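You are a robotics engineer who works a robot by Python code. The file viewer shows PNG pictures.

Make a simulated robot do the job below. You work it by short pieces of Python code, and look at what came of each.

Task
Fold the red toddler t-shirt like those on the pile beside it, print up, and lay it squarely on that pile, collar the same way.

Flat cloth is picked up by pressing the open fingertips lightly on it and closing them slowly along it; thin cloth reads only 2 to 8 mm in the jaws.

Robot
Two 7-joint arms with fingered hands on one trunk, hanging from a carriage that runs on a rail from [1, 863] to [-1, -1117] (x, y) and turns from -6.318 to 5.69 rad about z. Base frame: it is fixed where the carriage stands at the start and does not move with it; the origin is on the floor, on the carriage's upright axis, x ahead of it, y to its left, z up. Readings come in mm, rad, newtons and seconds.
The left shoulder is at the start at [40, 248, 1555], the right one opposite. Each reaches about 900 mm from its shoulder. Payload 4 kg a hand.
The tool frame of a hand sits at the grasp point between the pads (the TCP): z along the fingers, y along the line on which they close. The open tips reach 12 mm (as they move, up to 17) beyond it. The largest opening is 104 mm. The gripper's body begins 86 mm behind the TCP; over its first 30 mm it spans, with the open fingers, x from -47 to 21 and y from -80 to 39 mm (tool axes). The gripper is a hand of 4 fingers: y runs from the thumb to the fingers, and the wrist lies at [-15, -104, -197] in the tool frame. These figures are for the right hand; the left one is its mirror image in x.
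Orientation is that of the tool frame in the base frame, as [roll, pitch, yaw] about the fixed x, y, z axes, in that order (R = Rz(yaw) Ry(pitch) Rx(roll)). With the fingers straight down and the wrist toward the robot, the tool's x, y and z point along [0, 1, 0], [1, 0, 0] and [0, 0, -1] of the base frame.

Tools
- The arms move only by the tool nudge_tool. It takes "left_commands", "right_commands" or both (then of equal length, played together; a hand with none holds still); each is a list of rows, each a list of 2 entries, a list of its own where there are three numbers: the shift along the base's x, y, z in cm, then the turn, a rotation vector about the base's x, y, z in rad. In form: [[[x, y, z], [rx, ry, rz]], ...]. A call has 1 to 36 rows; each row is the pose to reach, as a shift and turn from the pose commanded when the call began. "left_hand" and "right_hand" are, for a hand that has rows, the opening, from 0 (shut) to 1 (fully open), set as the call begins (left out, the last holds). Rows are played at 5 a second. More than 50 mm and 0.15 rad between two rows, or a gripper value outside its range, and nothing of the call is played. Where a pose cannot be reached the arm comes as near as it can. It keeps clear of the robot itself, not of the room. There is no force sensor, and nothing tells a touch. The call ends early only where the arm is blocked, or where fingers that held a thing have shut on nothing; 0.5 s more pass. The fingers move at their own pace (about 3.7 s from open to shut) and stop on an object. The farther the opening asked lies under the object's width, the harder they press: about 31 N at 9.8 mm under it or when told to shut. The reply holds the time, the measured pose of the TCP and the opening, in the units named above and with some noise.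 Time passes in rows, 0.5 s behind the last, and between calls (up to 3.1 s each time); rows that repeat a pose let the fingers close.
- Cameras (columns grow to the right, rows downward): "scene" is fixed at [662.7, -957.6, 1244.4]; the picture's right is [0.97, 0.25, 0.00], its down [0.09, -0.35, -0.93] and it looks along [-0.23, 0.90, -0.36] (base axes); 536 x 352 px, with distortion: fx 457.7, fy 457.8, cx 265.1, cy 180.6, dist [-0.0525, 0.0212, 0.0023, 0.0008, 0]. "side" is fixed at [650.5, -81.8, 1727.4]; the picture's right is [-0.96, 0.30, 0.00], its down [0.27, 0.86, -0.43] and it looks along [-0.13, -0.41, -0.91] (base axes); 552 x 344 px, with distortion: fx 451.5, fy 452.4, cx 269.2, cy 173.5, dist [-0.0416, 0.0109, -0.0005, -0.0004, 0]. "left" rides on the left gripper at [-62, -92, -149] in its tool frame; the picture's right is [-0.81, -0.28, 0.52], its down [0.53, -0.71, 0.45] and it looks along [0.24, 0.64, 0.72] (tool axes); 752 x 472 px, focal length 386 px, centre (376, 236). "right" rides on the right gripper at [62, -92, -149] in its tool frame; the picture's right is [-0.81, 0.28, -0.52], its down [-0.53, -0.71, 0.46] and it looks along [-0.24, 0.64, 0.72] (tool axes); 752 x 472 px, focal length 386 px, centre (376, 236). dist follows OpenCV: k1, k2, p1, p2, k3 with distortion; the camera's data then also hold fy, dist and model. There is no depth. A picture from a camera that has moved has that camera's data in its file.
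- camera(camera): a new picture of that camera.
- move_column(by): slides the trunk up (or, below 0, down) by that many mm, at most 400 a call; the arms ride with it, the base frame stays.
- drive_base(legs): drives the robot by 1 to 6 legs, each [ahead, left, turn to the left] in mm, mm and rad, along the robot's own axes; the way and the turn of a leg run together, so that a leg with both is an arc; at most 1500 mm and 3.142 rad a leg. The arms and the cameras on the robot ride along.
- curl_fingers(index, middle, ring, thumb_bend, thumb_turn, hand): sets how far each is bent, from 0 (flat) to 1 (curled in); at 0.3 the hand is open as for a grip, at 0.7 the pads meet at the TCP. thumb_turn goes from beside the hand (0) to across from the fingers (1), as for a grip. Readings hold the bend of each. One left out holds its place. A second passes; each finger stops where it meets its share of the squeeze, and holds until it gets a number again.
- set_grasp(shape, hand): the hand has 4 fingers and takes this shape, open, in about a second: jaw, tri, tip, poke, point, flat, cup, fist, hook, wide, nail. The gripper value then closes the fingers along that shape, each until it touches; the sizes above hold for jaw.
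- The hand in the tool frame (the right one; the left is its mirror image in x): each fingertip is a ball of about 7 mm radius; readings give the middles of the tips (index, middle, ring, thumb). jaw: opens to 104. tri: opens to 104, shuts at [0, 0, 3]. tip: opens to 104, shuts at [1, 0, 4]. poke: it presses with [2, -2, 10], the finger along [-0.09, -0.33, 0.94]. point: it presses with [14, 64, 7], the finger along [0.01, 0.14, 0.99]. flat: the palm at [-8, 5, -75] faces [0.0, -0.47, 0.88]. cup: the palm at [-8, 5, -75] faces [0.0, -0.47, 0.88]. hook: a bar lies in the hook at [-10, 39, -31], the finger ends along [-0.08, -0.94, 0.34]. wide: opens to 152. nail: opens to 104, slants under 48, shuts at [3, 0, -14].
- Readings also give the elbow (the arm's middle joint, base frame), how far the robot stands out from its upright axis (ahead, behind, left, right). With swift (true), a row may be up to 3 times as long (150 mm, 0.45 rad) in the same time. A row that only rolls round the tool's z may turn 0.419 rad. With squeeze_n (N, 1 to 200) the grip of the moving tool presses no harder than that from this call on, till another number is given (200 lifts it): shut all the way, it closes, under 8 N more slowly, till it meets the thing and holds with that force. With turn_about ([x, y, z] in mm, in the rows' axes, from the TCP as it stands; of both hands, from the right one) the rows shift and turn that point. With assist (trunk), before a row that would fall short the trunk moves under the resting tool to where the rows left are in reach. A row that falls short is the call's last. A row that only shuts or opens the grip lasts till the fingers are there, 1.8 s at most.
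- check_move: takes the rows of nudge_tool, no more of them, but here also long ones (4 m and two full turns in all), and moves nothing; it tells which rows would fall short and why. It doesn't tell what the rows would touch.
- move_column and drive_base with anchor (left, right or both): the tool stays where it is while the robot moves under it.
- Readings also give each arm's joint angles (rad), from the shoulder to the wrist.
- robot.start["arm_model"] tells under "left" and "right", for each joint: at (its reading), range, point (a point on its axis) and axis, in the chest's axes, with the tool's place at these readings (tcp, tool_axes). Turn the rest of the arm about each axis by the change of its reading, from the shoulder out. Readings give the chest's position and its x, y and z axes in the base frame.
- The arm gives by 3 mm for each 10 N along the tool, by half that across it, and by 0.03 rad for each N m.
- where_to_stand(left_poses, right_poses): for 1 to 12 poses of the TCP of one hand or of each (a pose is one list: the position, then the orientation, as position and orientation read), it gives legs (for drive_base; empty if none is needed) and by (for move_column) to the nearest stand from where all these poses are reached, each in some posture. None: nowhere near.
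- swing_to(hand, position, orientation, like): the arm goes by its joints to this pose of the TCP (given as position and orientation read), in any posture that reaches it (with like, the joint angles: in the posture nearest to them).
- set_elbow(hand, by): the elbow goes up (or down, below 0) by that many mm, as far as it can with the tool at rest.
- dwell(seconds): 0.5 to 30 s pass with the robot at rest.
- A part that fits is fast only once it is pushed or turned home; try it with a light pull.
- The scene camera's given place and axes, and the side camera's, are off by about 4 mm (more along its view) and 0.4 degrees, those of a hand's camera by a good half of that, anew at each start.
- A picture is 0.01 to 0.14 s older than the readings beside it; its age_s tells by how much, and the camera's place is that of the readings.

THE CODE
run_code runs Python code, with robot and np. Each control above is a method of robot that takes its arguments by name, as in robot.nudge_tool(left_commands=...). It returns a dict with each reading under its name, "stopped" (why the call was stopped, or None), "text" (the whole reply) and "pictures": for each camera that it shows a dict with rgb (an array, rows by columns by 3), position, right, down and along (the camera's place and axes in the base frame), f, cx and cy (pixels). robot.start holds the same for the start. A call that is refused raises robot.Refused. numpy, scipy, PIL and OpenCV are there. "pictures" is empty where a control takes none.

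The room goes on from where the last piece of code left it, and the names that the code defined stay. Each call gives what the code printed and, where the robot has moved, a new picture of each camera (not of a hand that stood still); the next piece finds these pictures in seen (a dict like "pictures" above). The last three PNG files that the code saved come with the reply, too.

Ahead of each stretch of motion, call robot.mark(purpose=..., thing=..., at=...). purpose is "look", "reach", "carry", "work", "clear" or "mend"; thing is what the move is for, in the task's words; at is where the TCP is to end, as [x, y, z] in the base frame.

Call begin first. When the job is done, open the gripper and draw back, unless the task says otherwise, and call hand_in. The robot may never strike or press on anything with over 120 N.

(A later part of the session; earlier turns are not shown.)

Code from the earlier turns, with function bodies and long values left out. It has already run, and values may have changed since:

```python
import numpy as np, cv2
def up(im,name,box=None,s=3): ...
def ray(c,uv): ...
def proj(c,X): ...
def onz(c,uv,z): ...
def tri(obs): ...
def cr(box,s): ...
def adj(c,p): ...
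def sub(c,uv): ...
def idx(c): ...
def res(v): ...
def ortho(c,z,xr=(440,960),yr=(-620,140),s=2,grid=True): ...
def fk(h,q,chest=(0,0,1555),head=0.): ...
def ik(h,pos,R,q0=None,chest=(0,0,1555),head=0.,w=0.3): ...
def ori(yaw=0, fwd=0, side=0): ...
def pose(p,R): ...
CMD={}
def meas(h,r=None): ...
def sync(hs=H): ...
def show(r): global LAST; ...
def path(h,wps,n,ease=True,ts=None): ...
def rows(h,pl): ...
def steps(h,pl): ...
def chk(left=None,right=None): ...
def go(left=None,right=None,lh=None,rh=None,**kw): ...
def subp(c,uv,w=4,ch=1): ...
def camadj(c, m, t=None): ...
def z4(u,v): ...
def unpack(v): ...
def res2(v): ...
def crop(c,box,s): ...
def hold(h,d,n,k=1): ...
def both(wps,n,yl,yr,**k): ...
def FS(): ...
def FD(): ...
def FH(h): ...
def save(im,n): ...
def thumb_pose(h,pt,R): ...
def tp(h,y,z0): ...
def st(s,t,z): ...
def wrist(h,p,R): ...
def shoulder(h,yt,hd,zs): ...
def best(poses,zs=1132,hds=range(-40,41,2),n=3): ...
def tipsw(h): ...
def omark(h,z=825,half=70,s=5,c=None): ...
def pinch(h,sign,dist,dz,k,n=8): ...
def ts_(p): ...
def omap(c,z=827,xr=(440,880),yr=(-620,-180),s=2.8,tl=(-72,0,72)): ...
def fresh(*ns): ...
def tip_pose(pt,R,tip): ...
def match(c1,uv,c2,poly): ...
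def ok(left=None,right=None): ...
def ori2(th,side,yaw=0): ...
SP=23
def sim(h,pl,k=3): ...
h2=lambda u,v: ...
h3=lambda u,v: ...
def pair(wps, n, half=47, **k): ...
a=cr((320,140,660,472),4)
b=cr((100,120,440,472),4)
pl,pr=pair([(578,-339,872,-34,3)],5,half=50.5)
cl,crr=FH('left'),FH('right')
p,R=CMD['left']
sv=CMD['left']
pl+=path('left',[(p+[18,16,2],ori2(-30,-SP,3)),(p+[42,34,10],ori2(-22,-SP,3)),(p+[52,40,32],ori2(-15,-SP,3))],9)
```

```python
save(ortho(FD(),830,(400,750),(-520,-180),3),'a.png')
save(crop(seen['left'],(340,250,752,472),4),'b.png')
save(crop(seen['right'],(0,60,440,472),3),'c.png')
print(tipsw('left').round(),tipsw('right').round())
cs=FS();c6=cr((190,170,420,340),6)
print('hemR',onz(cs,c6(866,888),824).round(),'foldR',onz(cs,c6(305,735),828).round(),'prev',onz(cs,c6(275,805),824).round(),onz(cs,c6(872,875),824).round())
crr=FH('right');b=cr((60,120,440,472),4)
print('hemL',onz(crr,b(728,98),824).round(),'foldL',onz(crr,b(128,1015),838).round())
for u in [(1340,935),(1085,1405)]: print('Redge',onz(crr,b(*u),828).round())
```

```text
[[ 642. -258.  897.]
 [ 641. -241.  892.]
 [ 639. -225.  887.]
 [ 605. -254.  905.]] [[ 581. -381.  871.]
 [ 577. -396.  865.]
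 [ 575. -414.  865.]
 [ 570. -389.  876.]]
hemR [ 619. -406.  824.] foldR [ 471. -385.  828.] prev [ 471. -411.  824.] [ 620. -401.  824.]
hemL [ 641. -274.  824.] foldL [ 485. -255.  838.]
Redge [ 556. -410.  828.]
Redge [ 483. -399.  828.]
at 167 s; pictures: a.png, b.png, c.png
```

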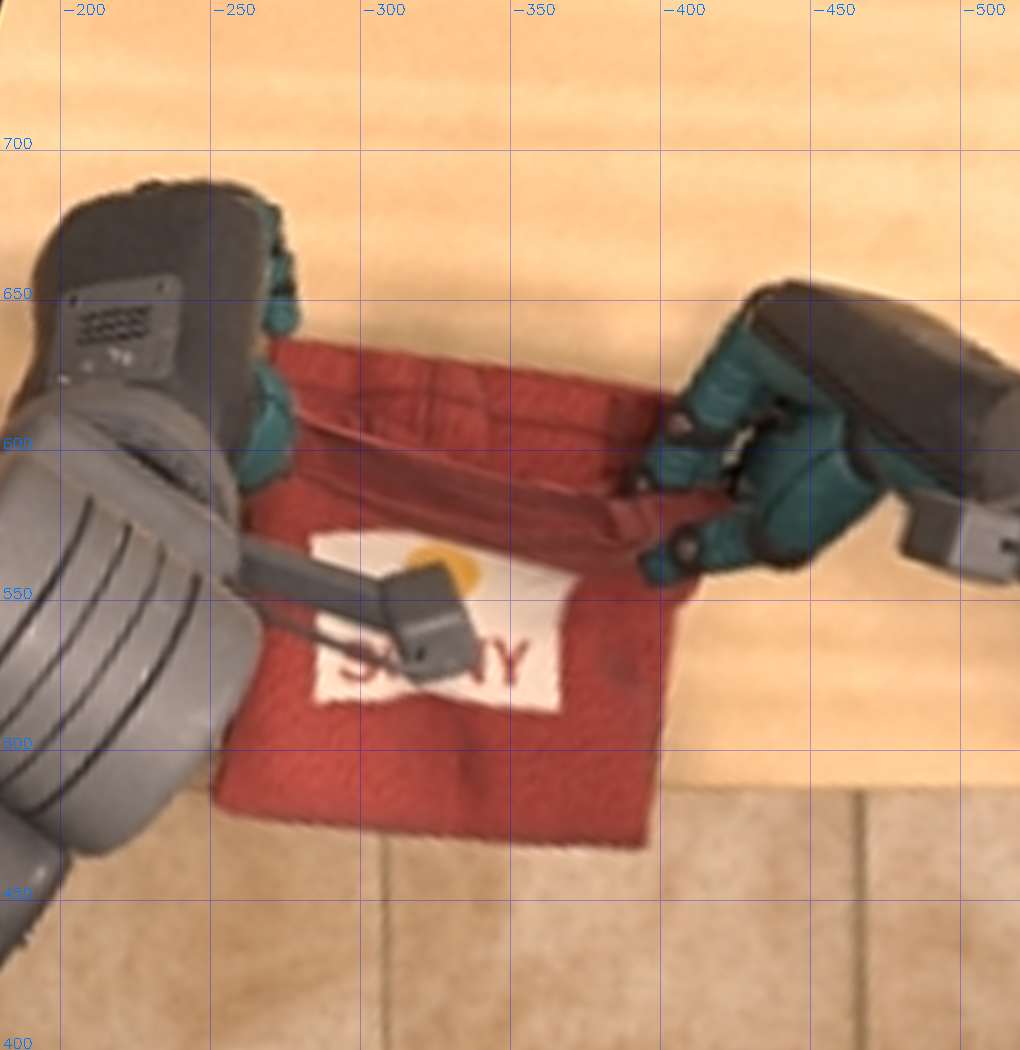

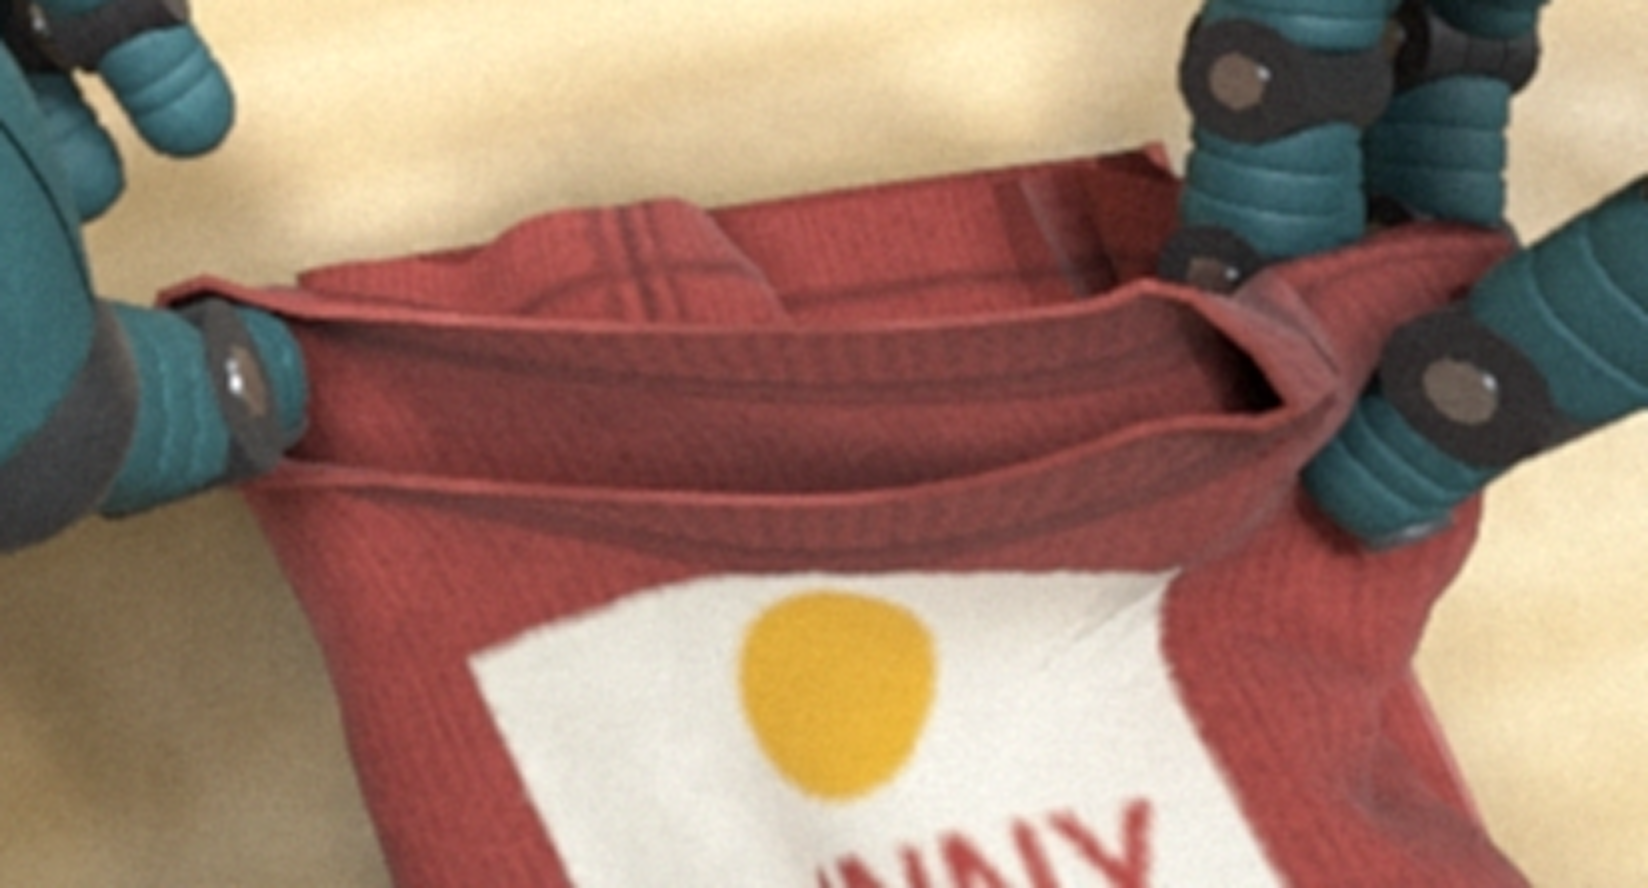

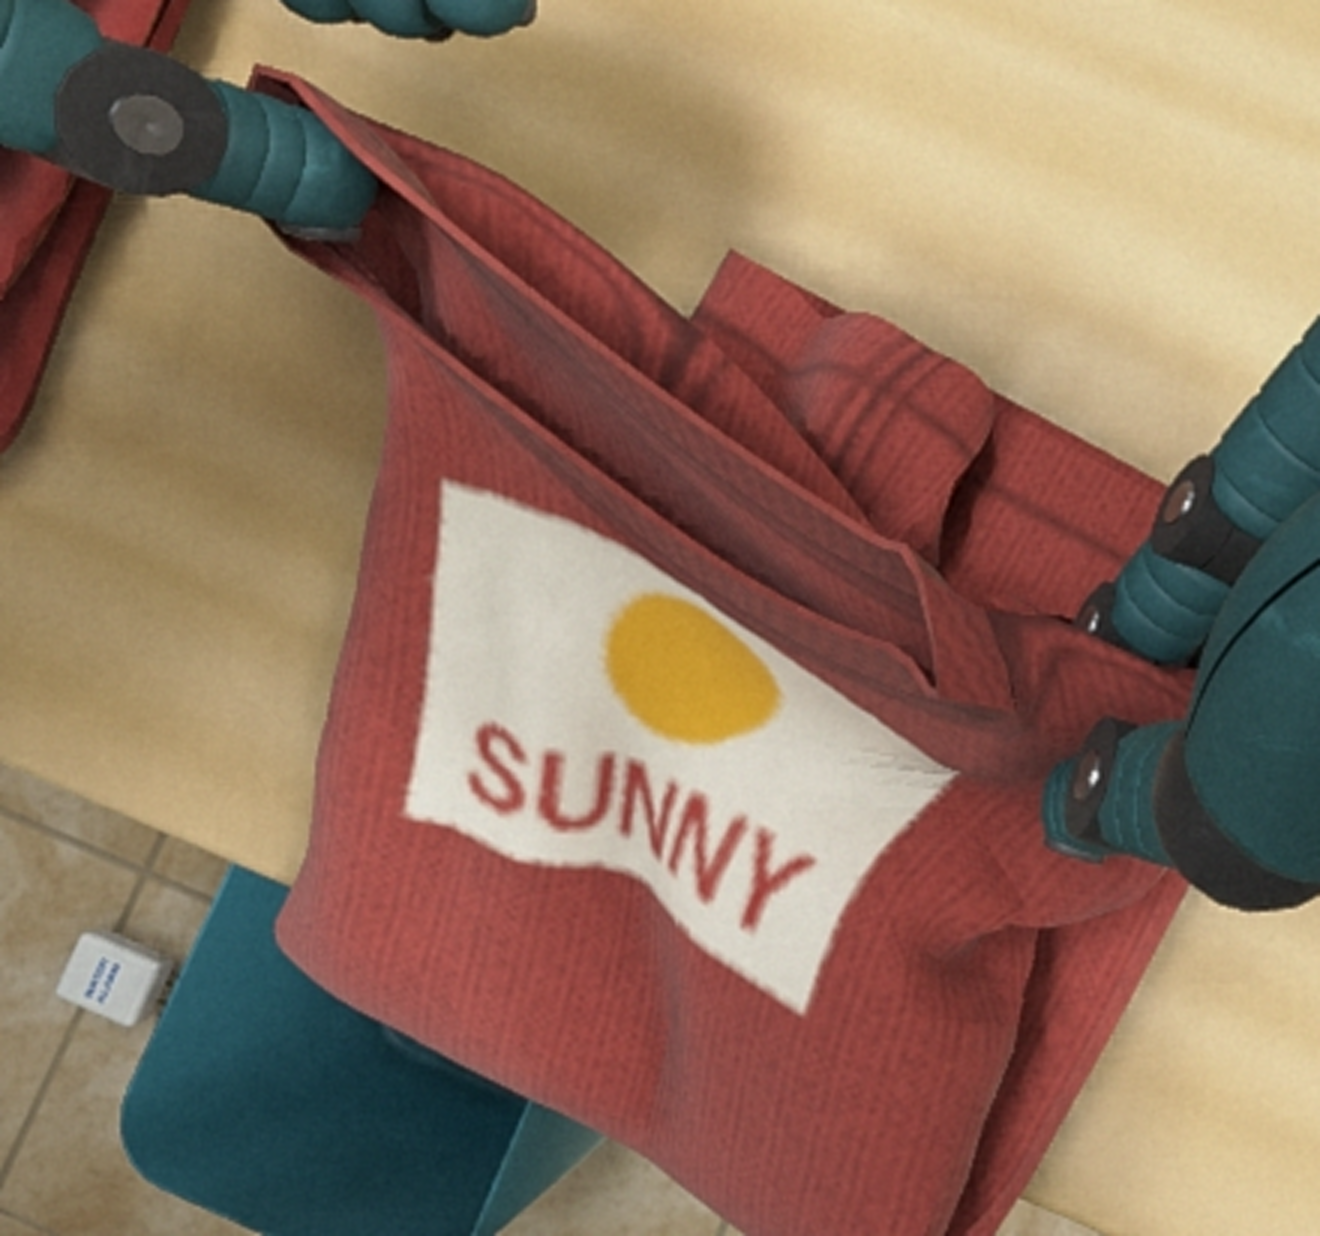

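```python
robot.mark(purpose='mend',thing='collar of the red t-shirt hooked on the left thumb',at=[650,-303,915])
R1=ori2(-15,-SP,0)
pl=path('left',[thumb_pose('left',(612,-278,882),R1),thumb_pose('left',(622,-303,864),R1)],7)
if ok(pl,None):
    r=go(pl,None)
    fresh('scene','left','right','side')
    save(crop(seen['left'],(300,220,752,472),3.5),'b.png')
    save(crop(seen['right'],(0,60,440,472),3),'c.png')
```

```text
[(np.float64(12.4), 0.017)] every row is in reach
t 168.4 stopped None base [-3.1, -345.6, -0.007] chest z 1243.7
  left [ 642.7 -300.5  862.8] dev [-0.4  0.1  0.9] [-0.004 -0.004 -0.003] gap 22.8 tips [[-6.5, 17.1, 4.2], [10.9, 17.3, 3.0], [28.0, 18.1, 1.0], [1.3, -17.6, 2.3]] bend [0.62, 0.62, 0.62, 0.61, 1.0] 
     elbow [285.9, -25.1, 1042.1] q [0.817, 0.29, -0.82, 1.229, 0.773, -1.157, 0.78]
  right [ 580.1 -389.8  872.3] dev [-0.5 -0.4  0.3] [-0.005 -0.003 -0.004] gap 0.0 tips [[6.3, 0.5, 4.3], [-10.9, 2.0, 5.2], [-27.7, -0.6, 0.4], [-1.6, -10.8, 3.2]] bend [0.7, 0.71, 0.72, 0.69, 1.0] 
     elbow [284.0, -638.1, 1034.0] q [0.789, 0.201, -0.663, 1.204, 0.827, -1.539, 0.728]
at 168 s; pictures: scene, left, side, b.png, c.png
```

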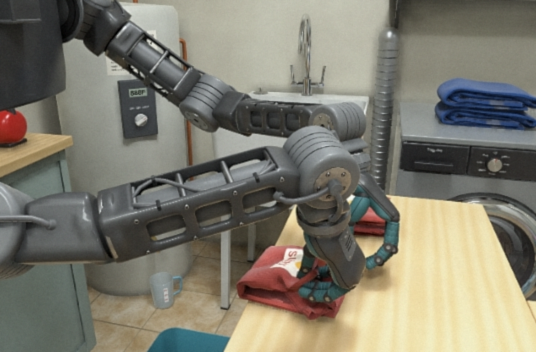

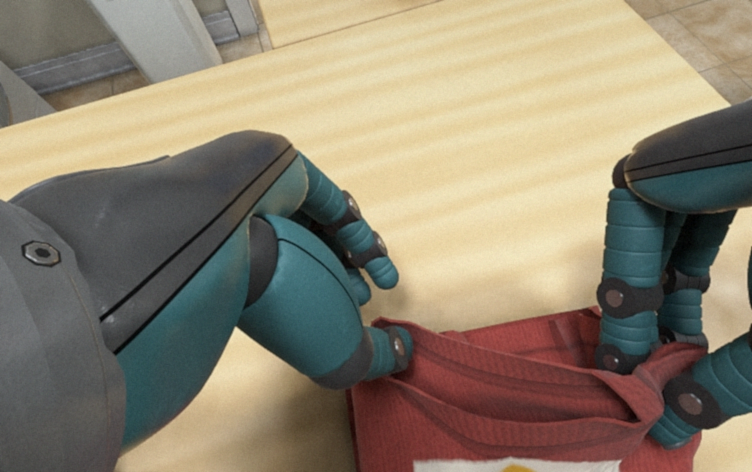

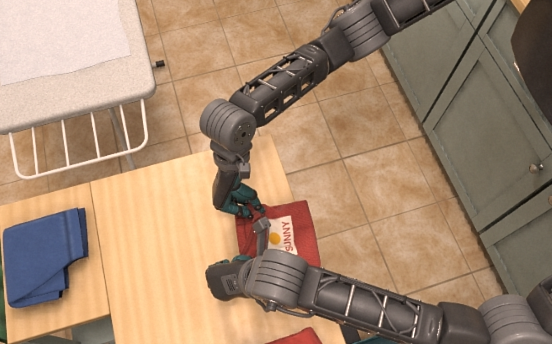

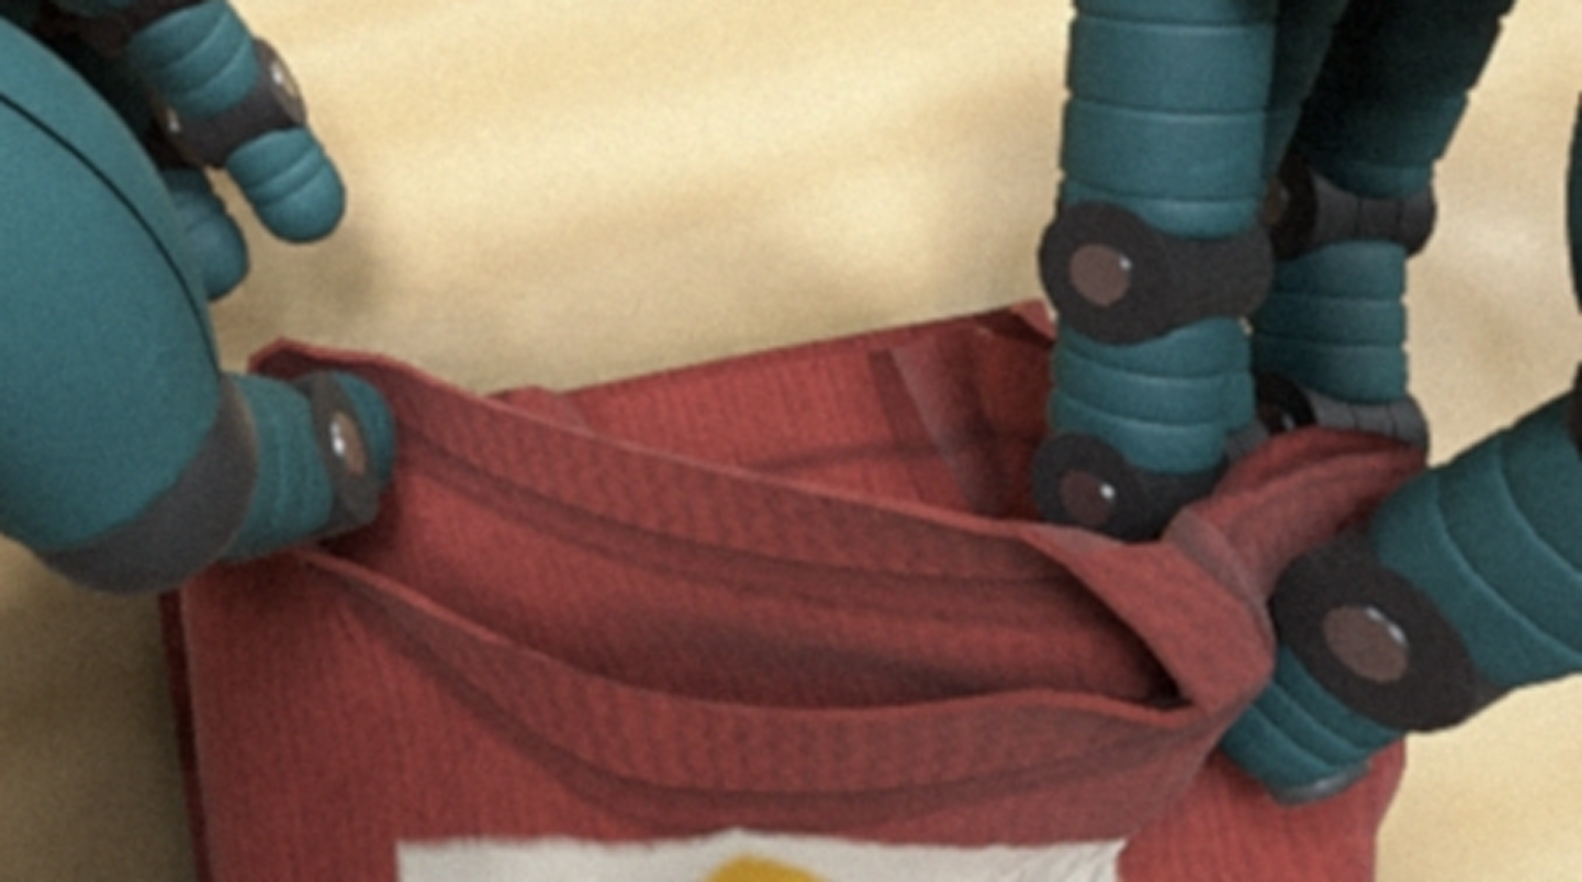

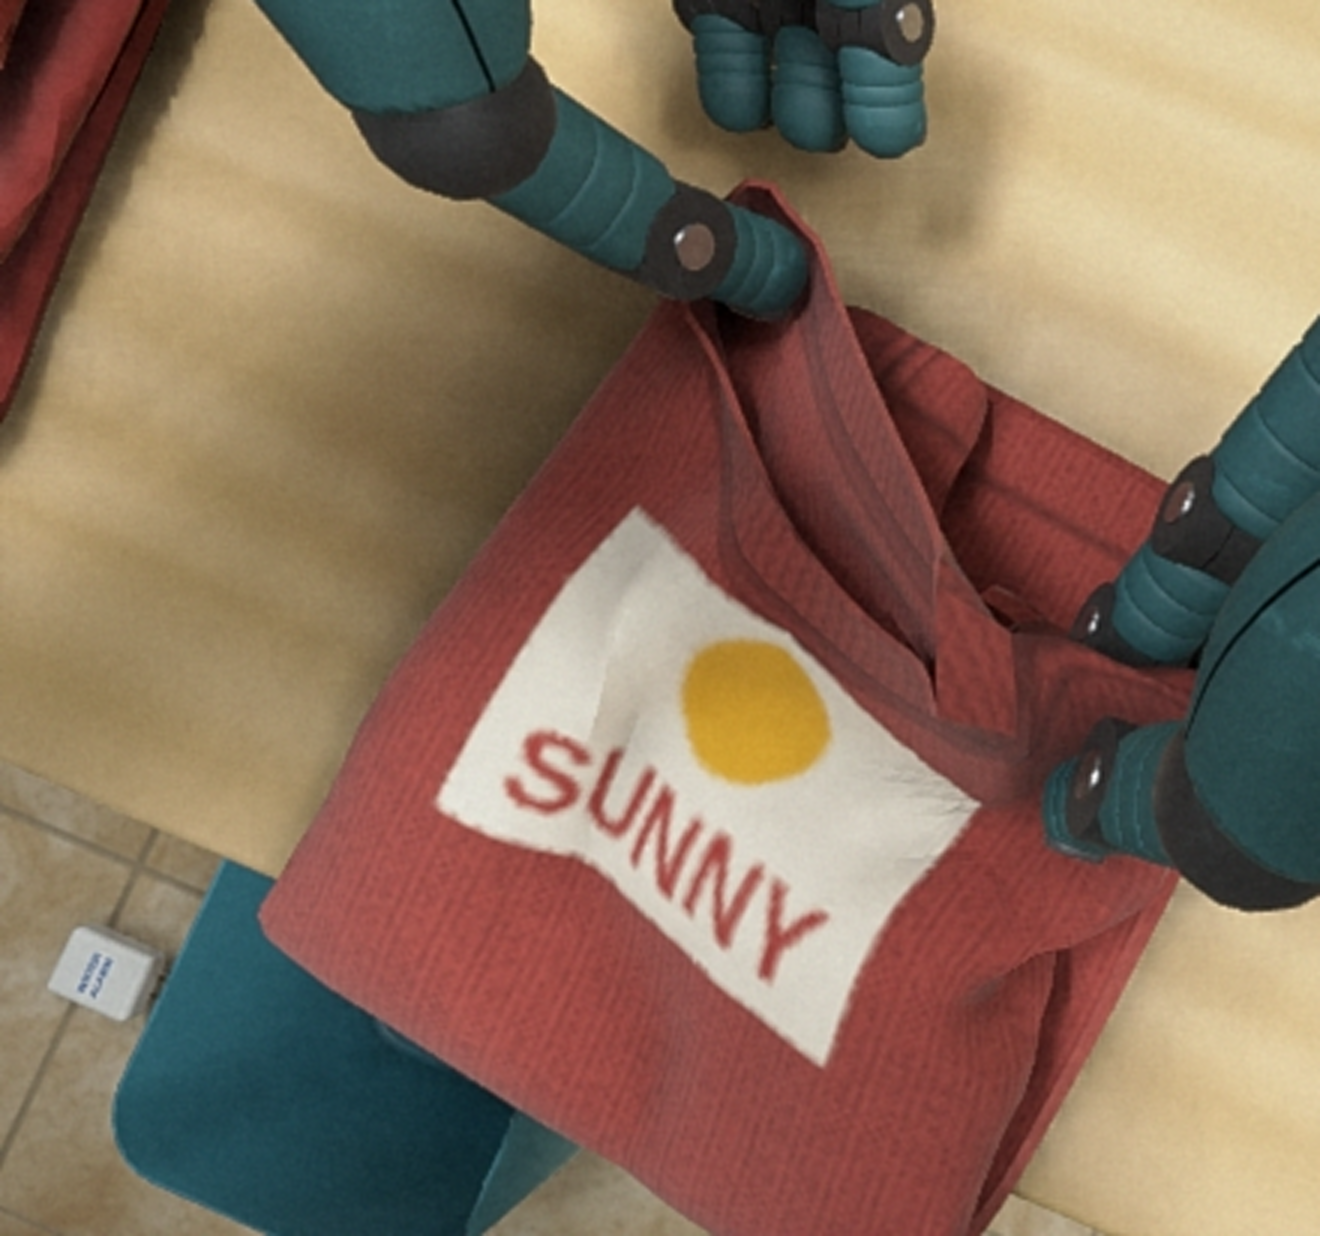

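```python
p,R=CMD['left']
pl=path('left',[(p+[0,-3,18],R),(p+[-2,3,48],ori2(-8,-SP,0))],6)
if ok(pl,None):
    r=go(pl,None)
    fresh('scene','left','right','side')
    save(crop(seen['left'],(300,220,752,472),3.5),'b.png')
    save(crop(seen['right'],(0,60,440,472),3),'c.png')
```

```text
[(np.float64(10.2), 0.038)] every row is in reach
t 170.3 stopped None base [-3.1, -345.6, -0.007] chest z 1244.4
  left [ 640.5 -297.8  910.1] dev [-0.6 -0.2  0.2] [ 0.     0.005 -0.002] gap 22.8 tips [[-6.5, 17.1, 4.2], [10.9, 17.3, 3.0], [28.0, 18.1, 1.0], [1.3, -17.6, 2.3]] bend [0.62, 0.62, 0.62, 0.61, 1.0] 
     elbow [280.9, -1.0, 1046.0] q [0.813, 0.365, -0.824, 1.417, 0.719, -1.169, 0.862]
  right [ 580.2 -389.8  872.3] dev [-0.4 -0.4  0.3] [-0.005 -0.003 -0.004] gap 0.0 tips [[6.3, 0.5, 4.3], [-10.9, 2.0, 5.2], [-27.7, -0.6, 0.4], [-1.6, -10.8, 3.2]] bend [0.7, 0.71, 0.72, 0.69, 1.0] 
     elbow [283.9, -638.1, 1035.0] q [0.789, 0.201, -0.663, 1.203, 0.826, -1.538, 0.728]
at 170 s; pictures: scene, left, side, b.png, c.png
```

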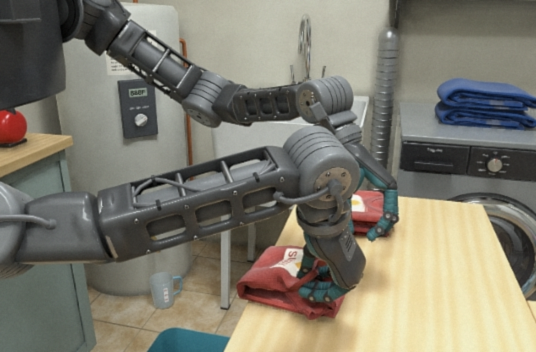

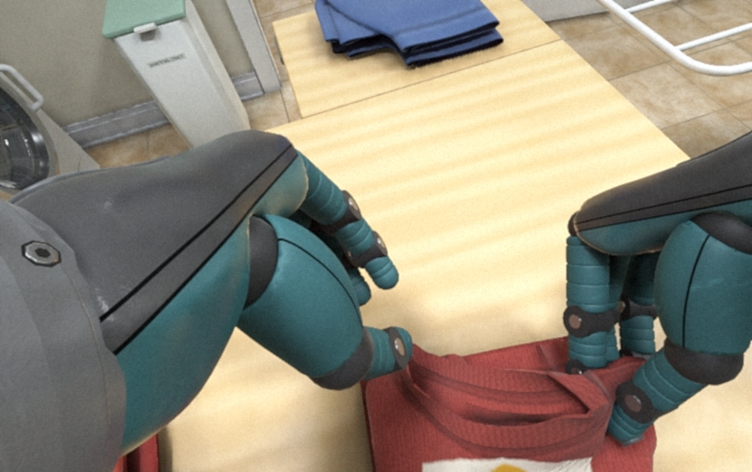

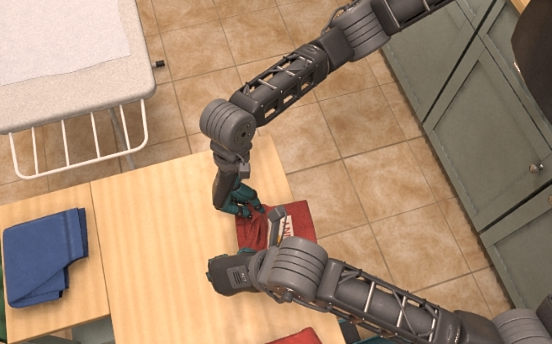

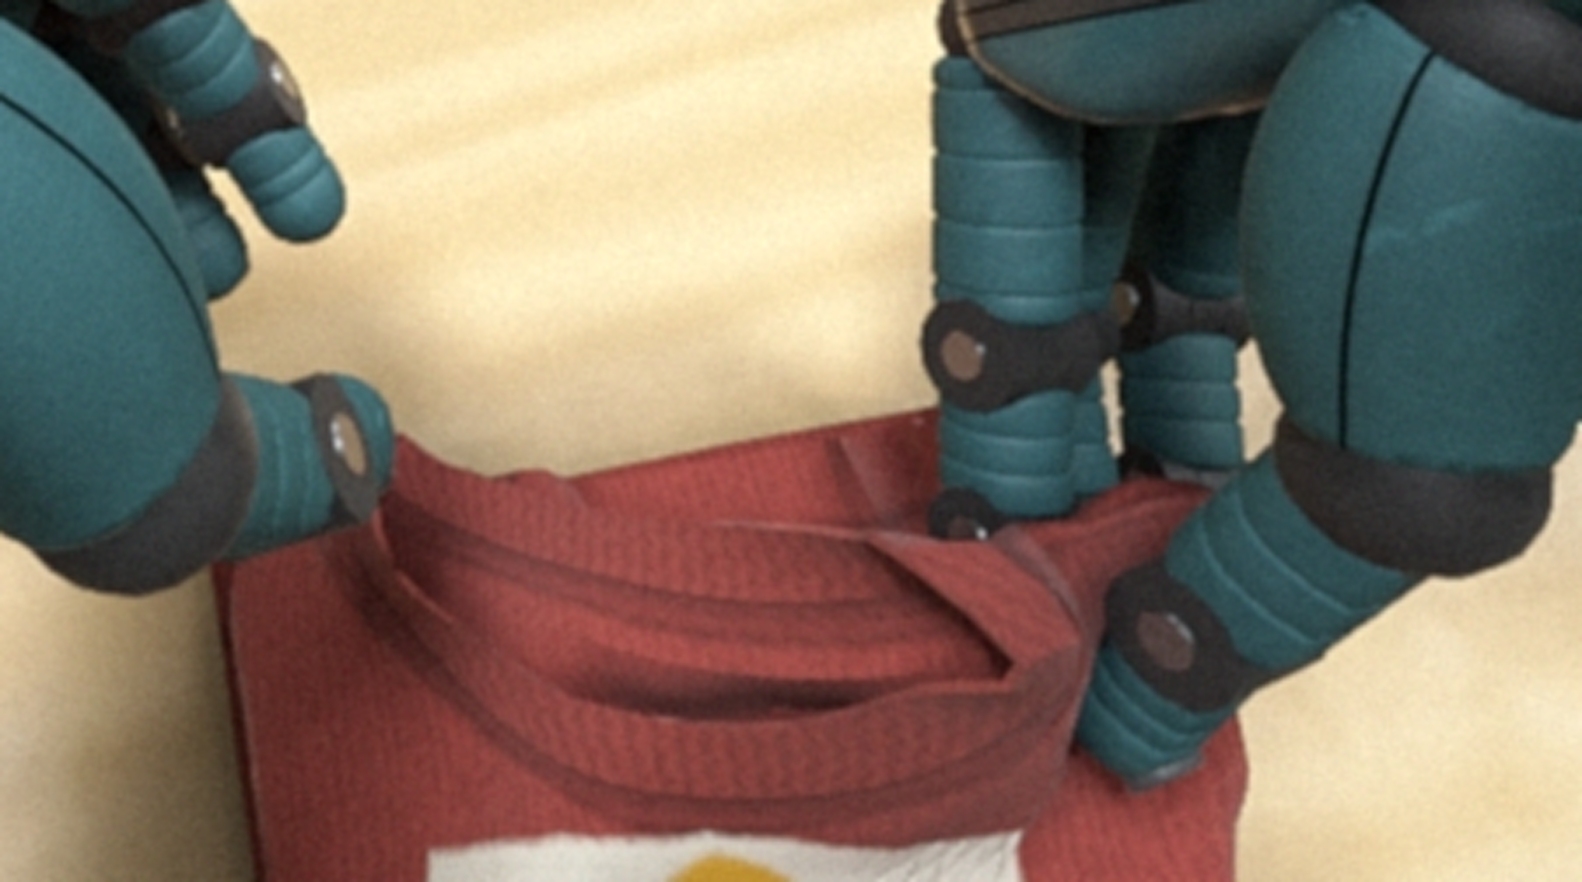

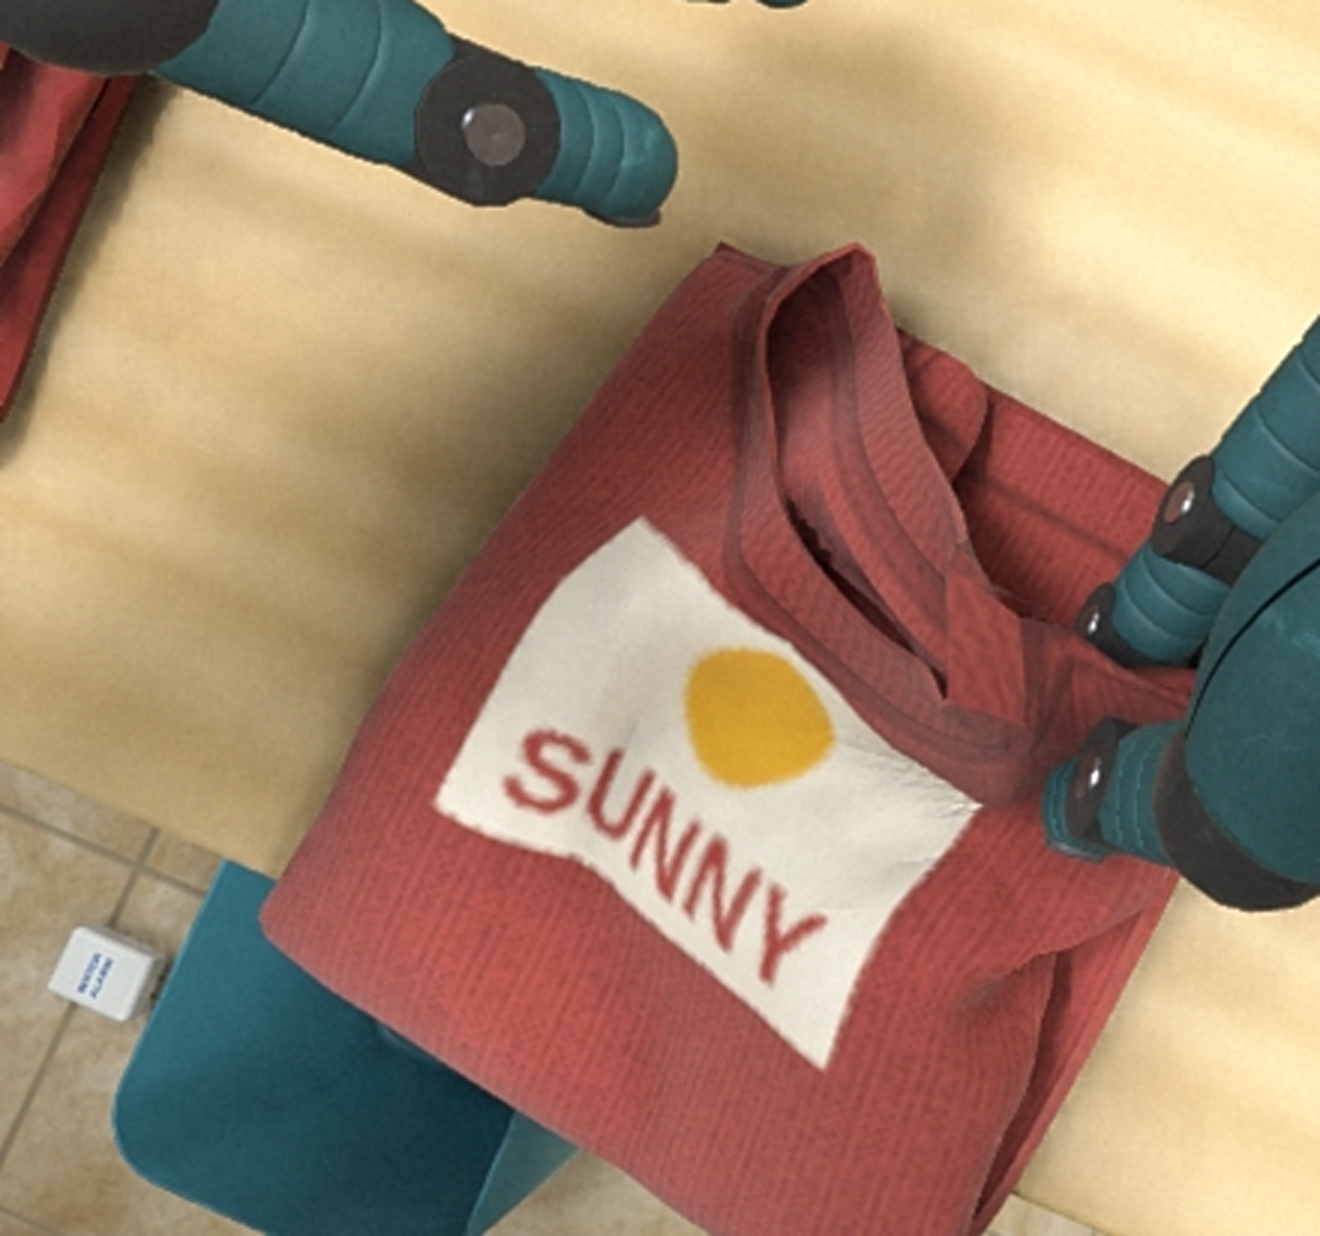

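```python
robot.mark(purpose='clear',thing='right shoulder of the red t-shirt',at=[640,-394,912])
p,R=CMD['right']
pr=[(p+np.array([1.5*i,1.0*i,1.5*i]),R) for i in (1,2,3)]
sv=CMD['right'];CMD['right']=pr[-1]
pr+=path('right',[(p+[26,2,5],ori2(-27,SP,0)),(p+[52,-2,12],ori2(-18,SP,0)),(p+[60,-5,40],ori2(-8,SP,0))],9)
CMD['right']=sv
if ok(None,pr):
    r=go(None,pr,None,0.3)
    fresh('scene','left','right','side')
    save(crop(seen['scene'],(190,170,420,340),6),'c.png')
    save(crop(seen['left'],(300,220,752,472),3.5),'b.png')
    save(ortho(FD(),840,(400,750),(-520,-180),3),'a.png')
```

```text
[(np.float64(12.2), 0.066)] every row is in reach
t 173.0 stopped None base [-3.1, -345.6, -0.007] chest z 1244.4
  left [ 640.4 -297.9  910. ] dev [-0.7 -0.3  0.1] [-0.     0.007 -0.002] gap 22.8 tips [[-6.5, 17.1, 4.2], [10.9, 17.3, 3.0], [28.0, 18.1, 1.0], [1.3, -17.6, 2.3]] bend [0.62, 0.62, 0.62, 0.61, 1.0] 
     elbow [280.9, -1.0, 1046.0] q [0.813, 0.365, -0.824, 1.417, 0.719, -1.169, 0.862]
  right [ 639.5 -394.7  912.5] dev [-1.1 -0.3  0.5] [-0.     0.     0.002] gap 31.2 tips [[6.0, 21.8, 3.9], [-10.9, 23.2, 3.5], [-28.1, 22.5, 1.6], [0.1, -23.0, 3.1]] bend [0.58, 0.58, 0.58, 0.59, 1.0] 
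     elbow [266.1, -664.0, 1023.1] q [0.723, 0.283, -0.66, 1.428, 0.618, -1.239, 0.757]
at 173 s; pictures: scene, right, side, c.png, b.png, a.png
```

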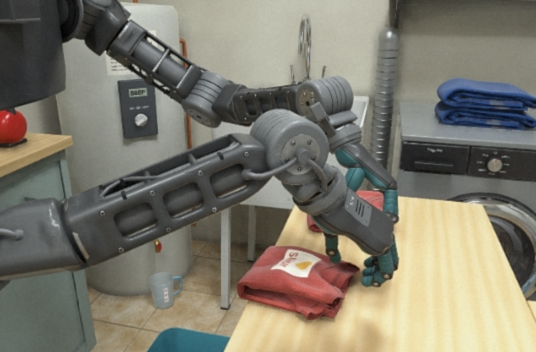

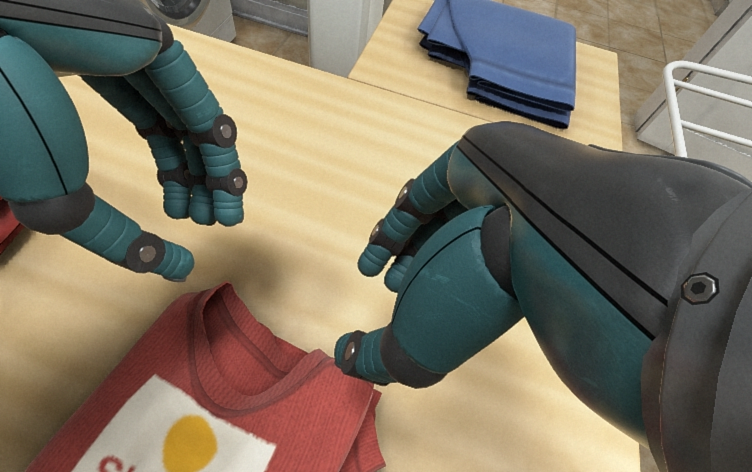

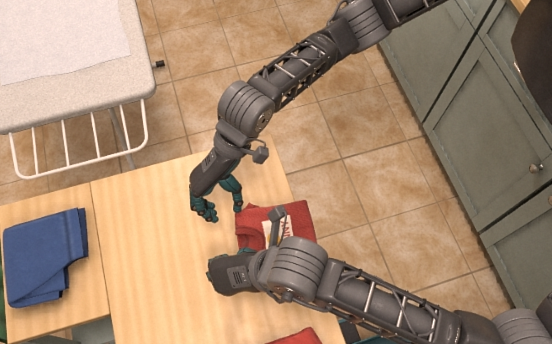

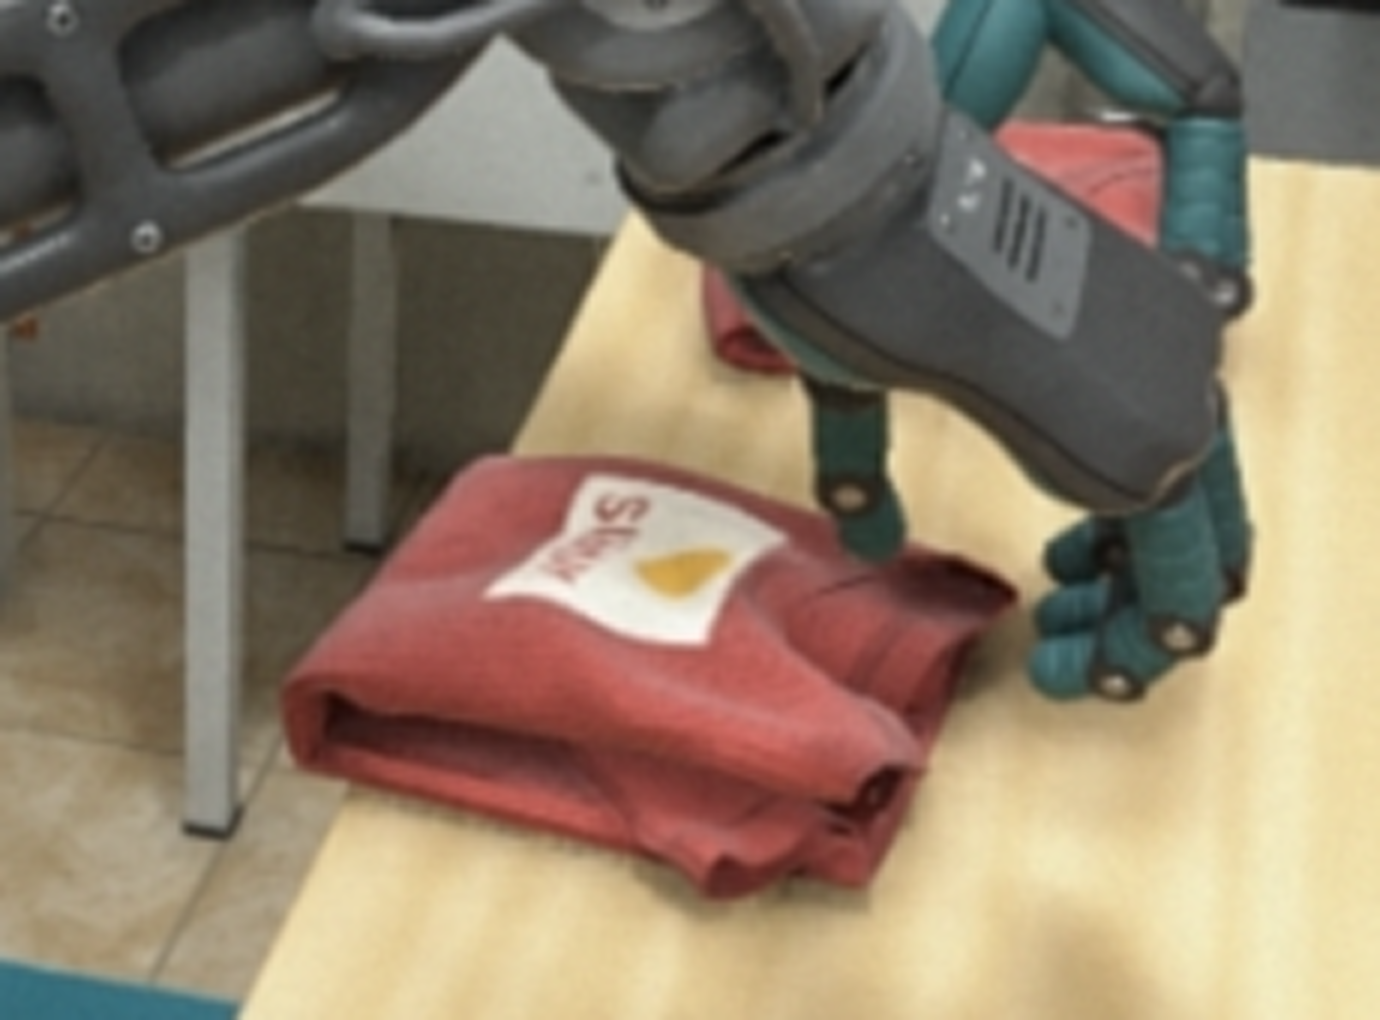

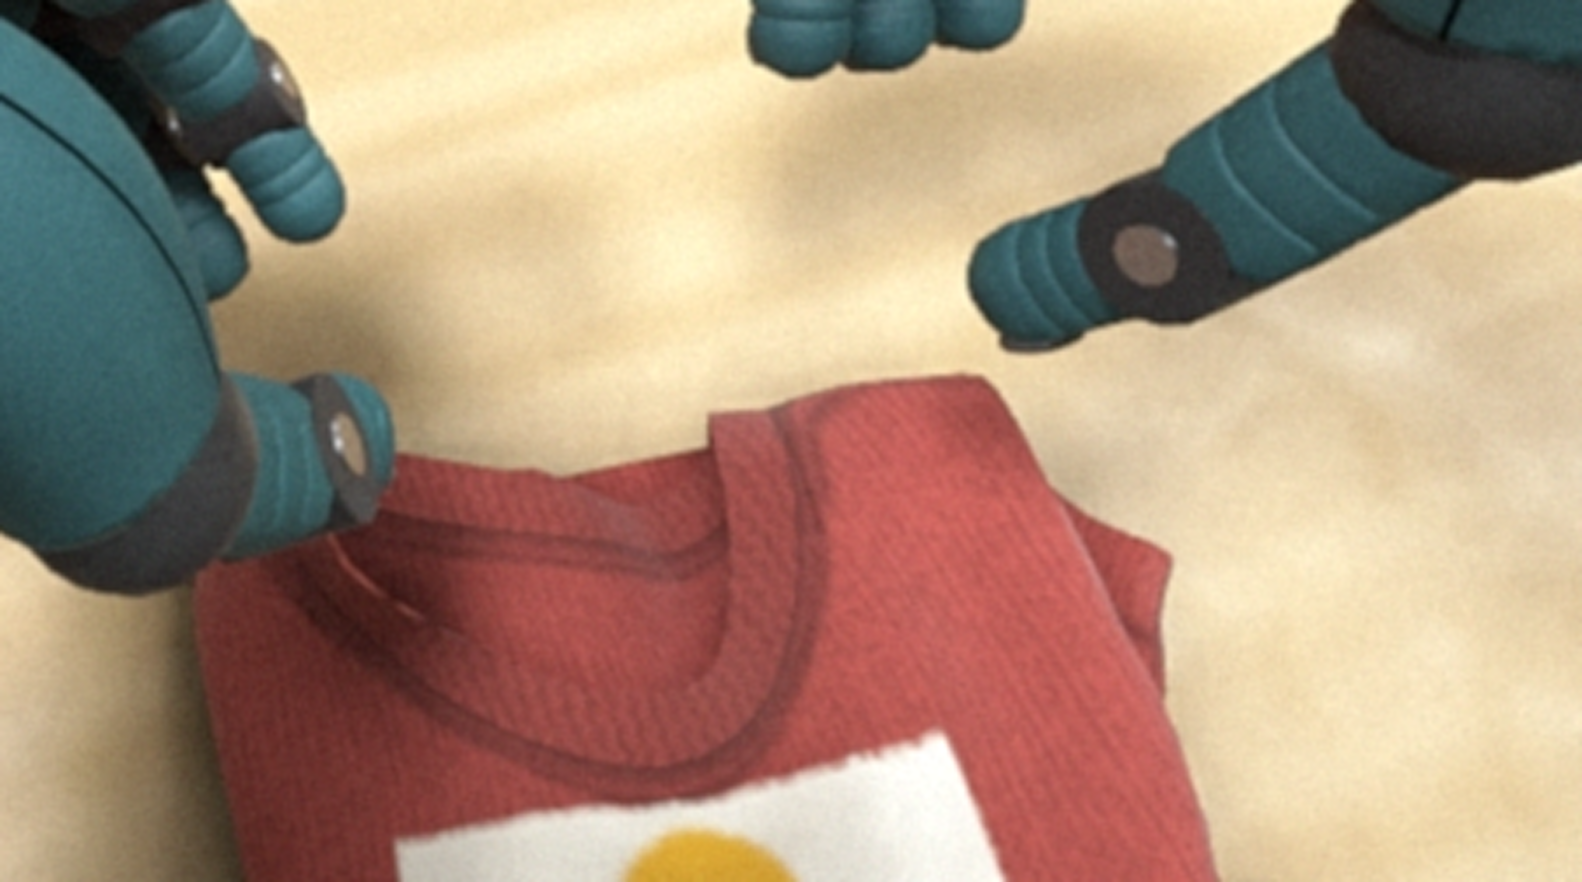

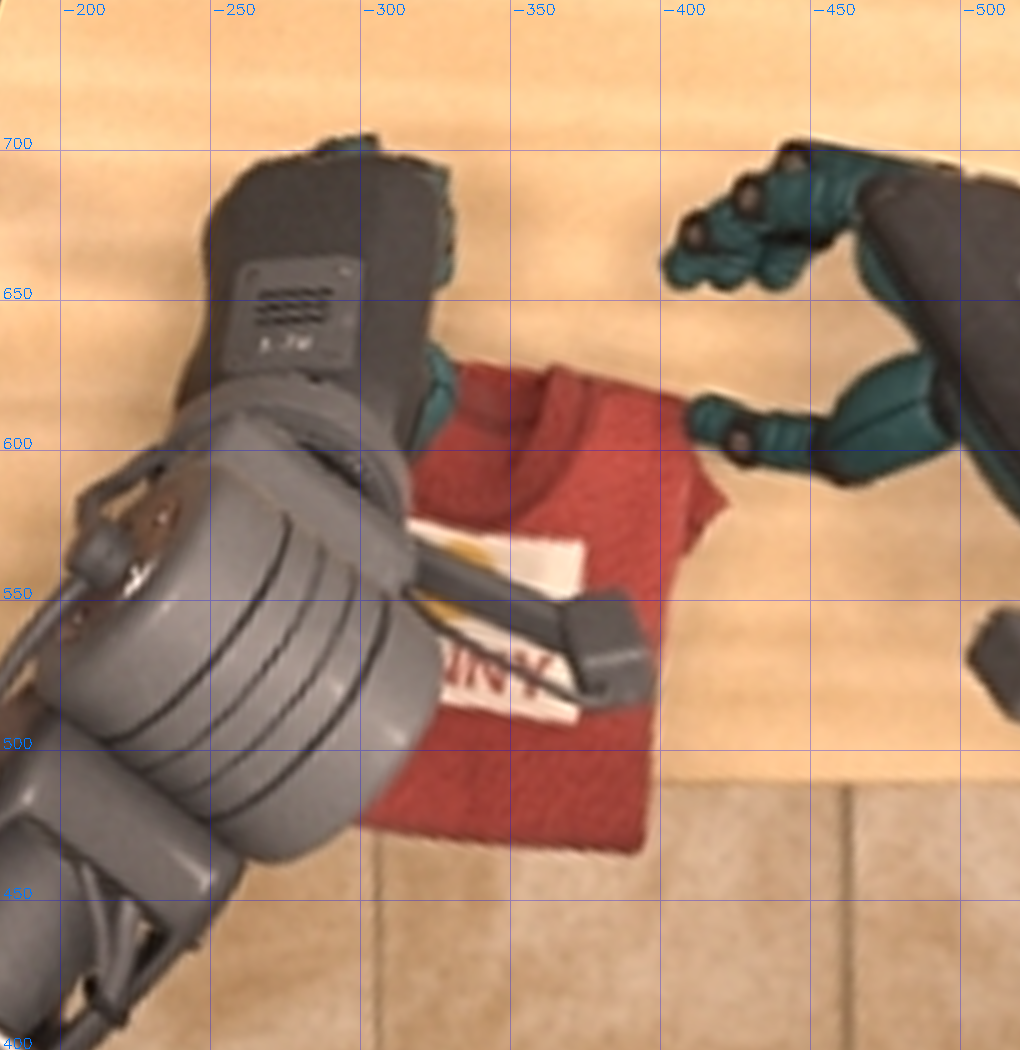

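```python
robot.mark(purpose='reach',thing='fold end of the folded red t-shirt',at=[505,-326,785])
pl,pr=pair([(590,-337,940,10,-2),(505,-327,945,40,-6),(468,-322,900,60,-7)],17,half=44)
if ok(pl,pr):
    r=go(pl,pr,1.0,1.0)
    fresh('scene','left','right','side')
    save(crop(seen['scene'],(190,170,420,340),6),'c.png')
    save(ortho(FD(),840,(400,750),(-520,-180),3),'a.png')
    print(tipsw('left').round(),tipsw('right').round())
```

```text
[(np.float64(14.8), 0.089), (np.float64(16.0), 0.089)] every row is in reach
t 177.6 stopped None base [-3.1, -345.6, -0.007] chest z 1244.2
  left [ 473.  -279.3  901. ] dev [-0.4 -1.   1. ] [-0.001  0.003  0.   ] gap 96.1 tips [[-5.9, 58.0, 2.4], [11.1, 59.2, 4.5], [26.9, 60.4, 0.6], [0.8, -59.5, 2.5]] bend [0.31, 0.3, 0.3, 0.34, 0.98] 
     elbow [-62.9, -92.0, 935.0] q [-0.414, 0.026, -0.204, 1.967, -1.018, 0.291, 1.176]
  right [ 462.  -365.8  900.3] dev [-0.6 -0.1  0.3] [0.001 0.001 0.001] gap 101.8 tips [[6.2, 59.0, 3.8], [-11.6, 58.8, 4.5], [-28.4, 59.1, -0.1], [-0.2, -59.3, 2.0]] bend [0.3, 0.3, 0.3, 0.3, 0.97] 
     elbow [19.9, -697.9, 937.2] q [-0.126, 0.403, -0.827, 1.934, -1.665, -0.7, 1.993]
[[ 501. -289.  951.]
 [ 511. -275.  948.]
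 [ 516. -260.  948.]
 [ 446. -276.  848.]] [[ 493. -362.  951.]
 [ 498. -379.  947.]
 [ 498. -397.  946.]
 [ 434. -362.  848.]]
at 178 s; pictures: scene, right, left, side, c.png, a.png
```

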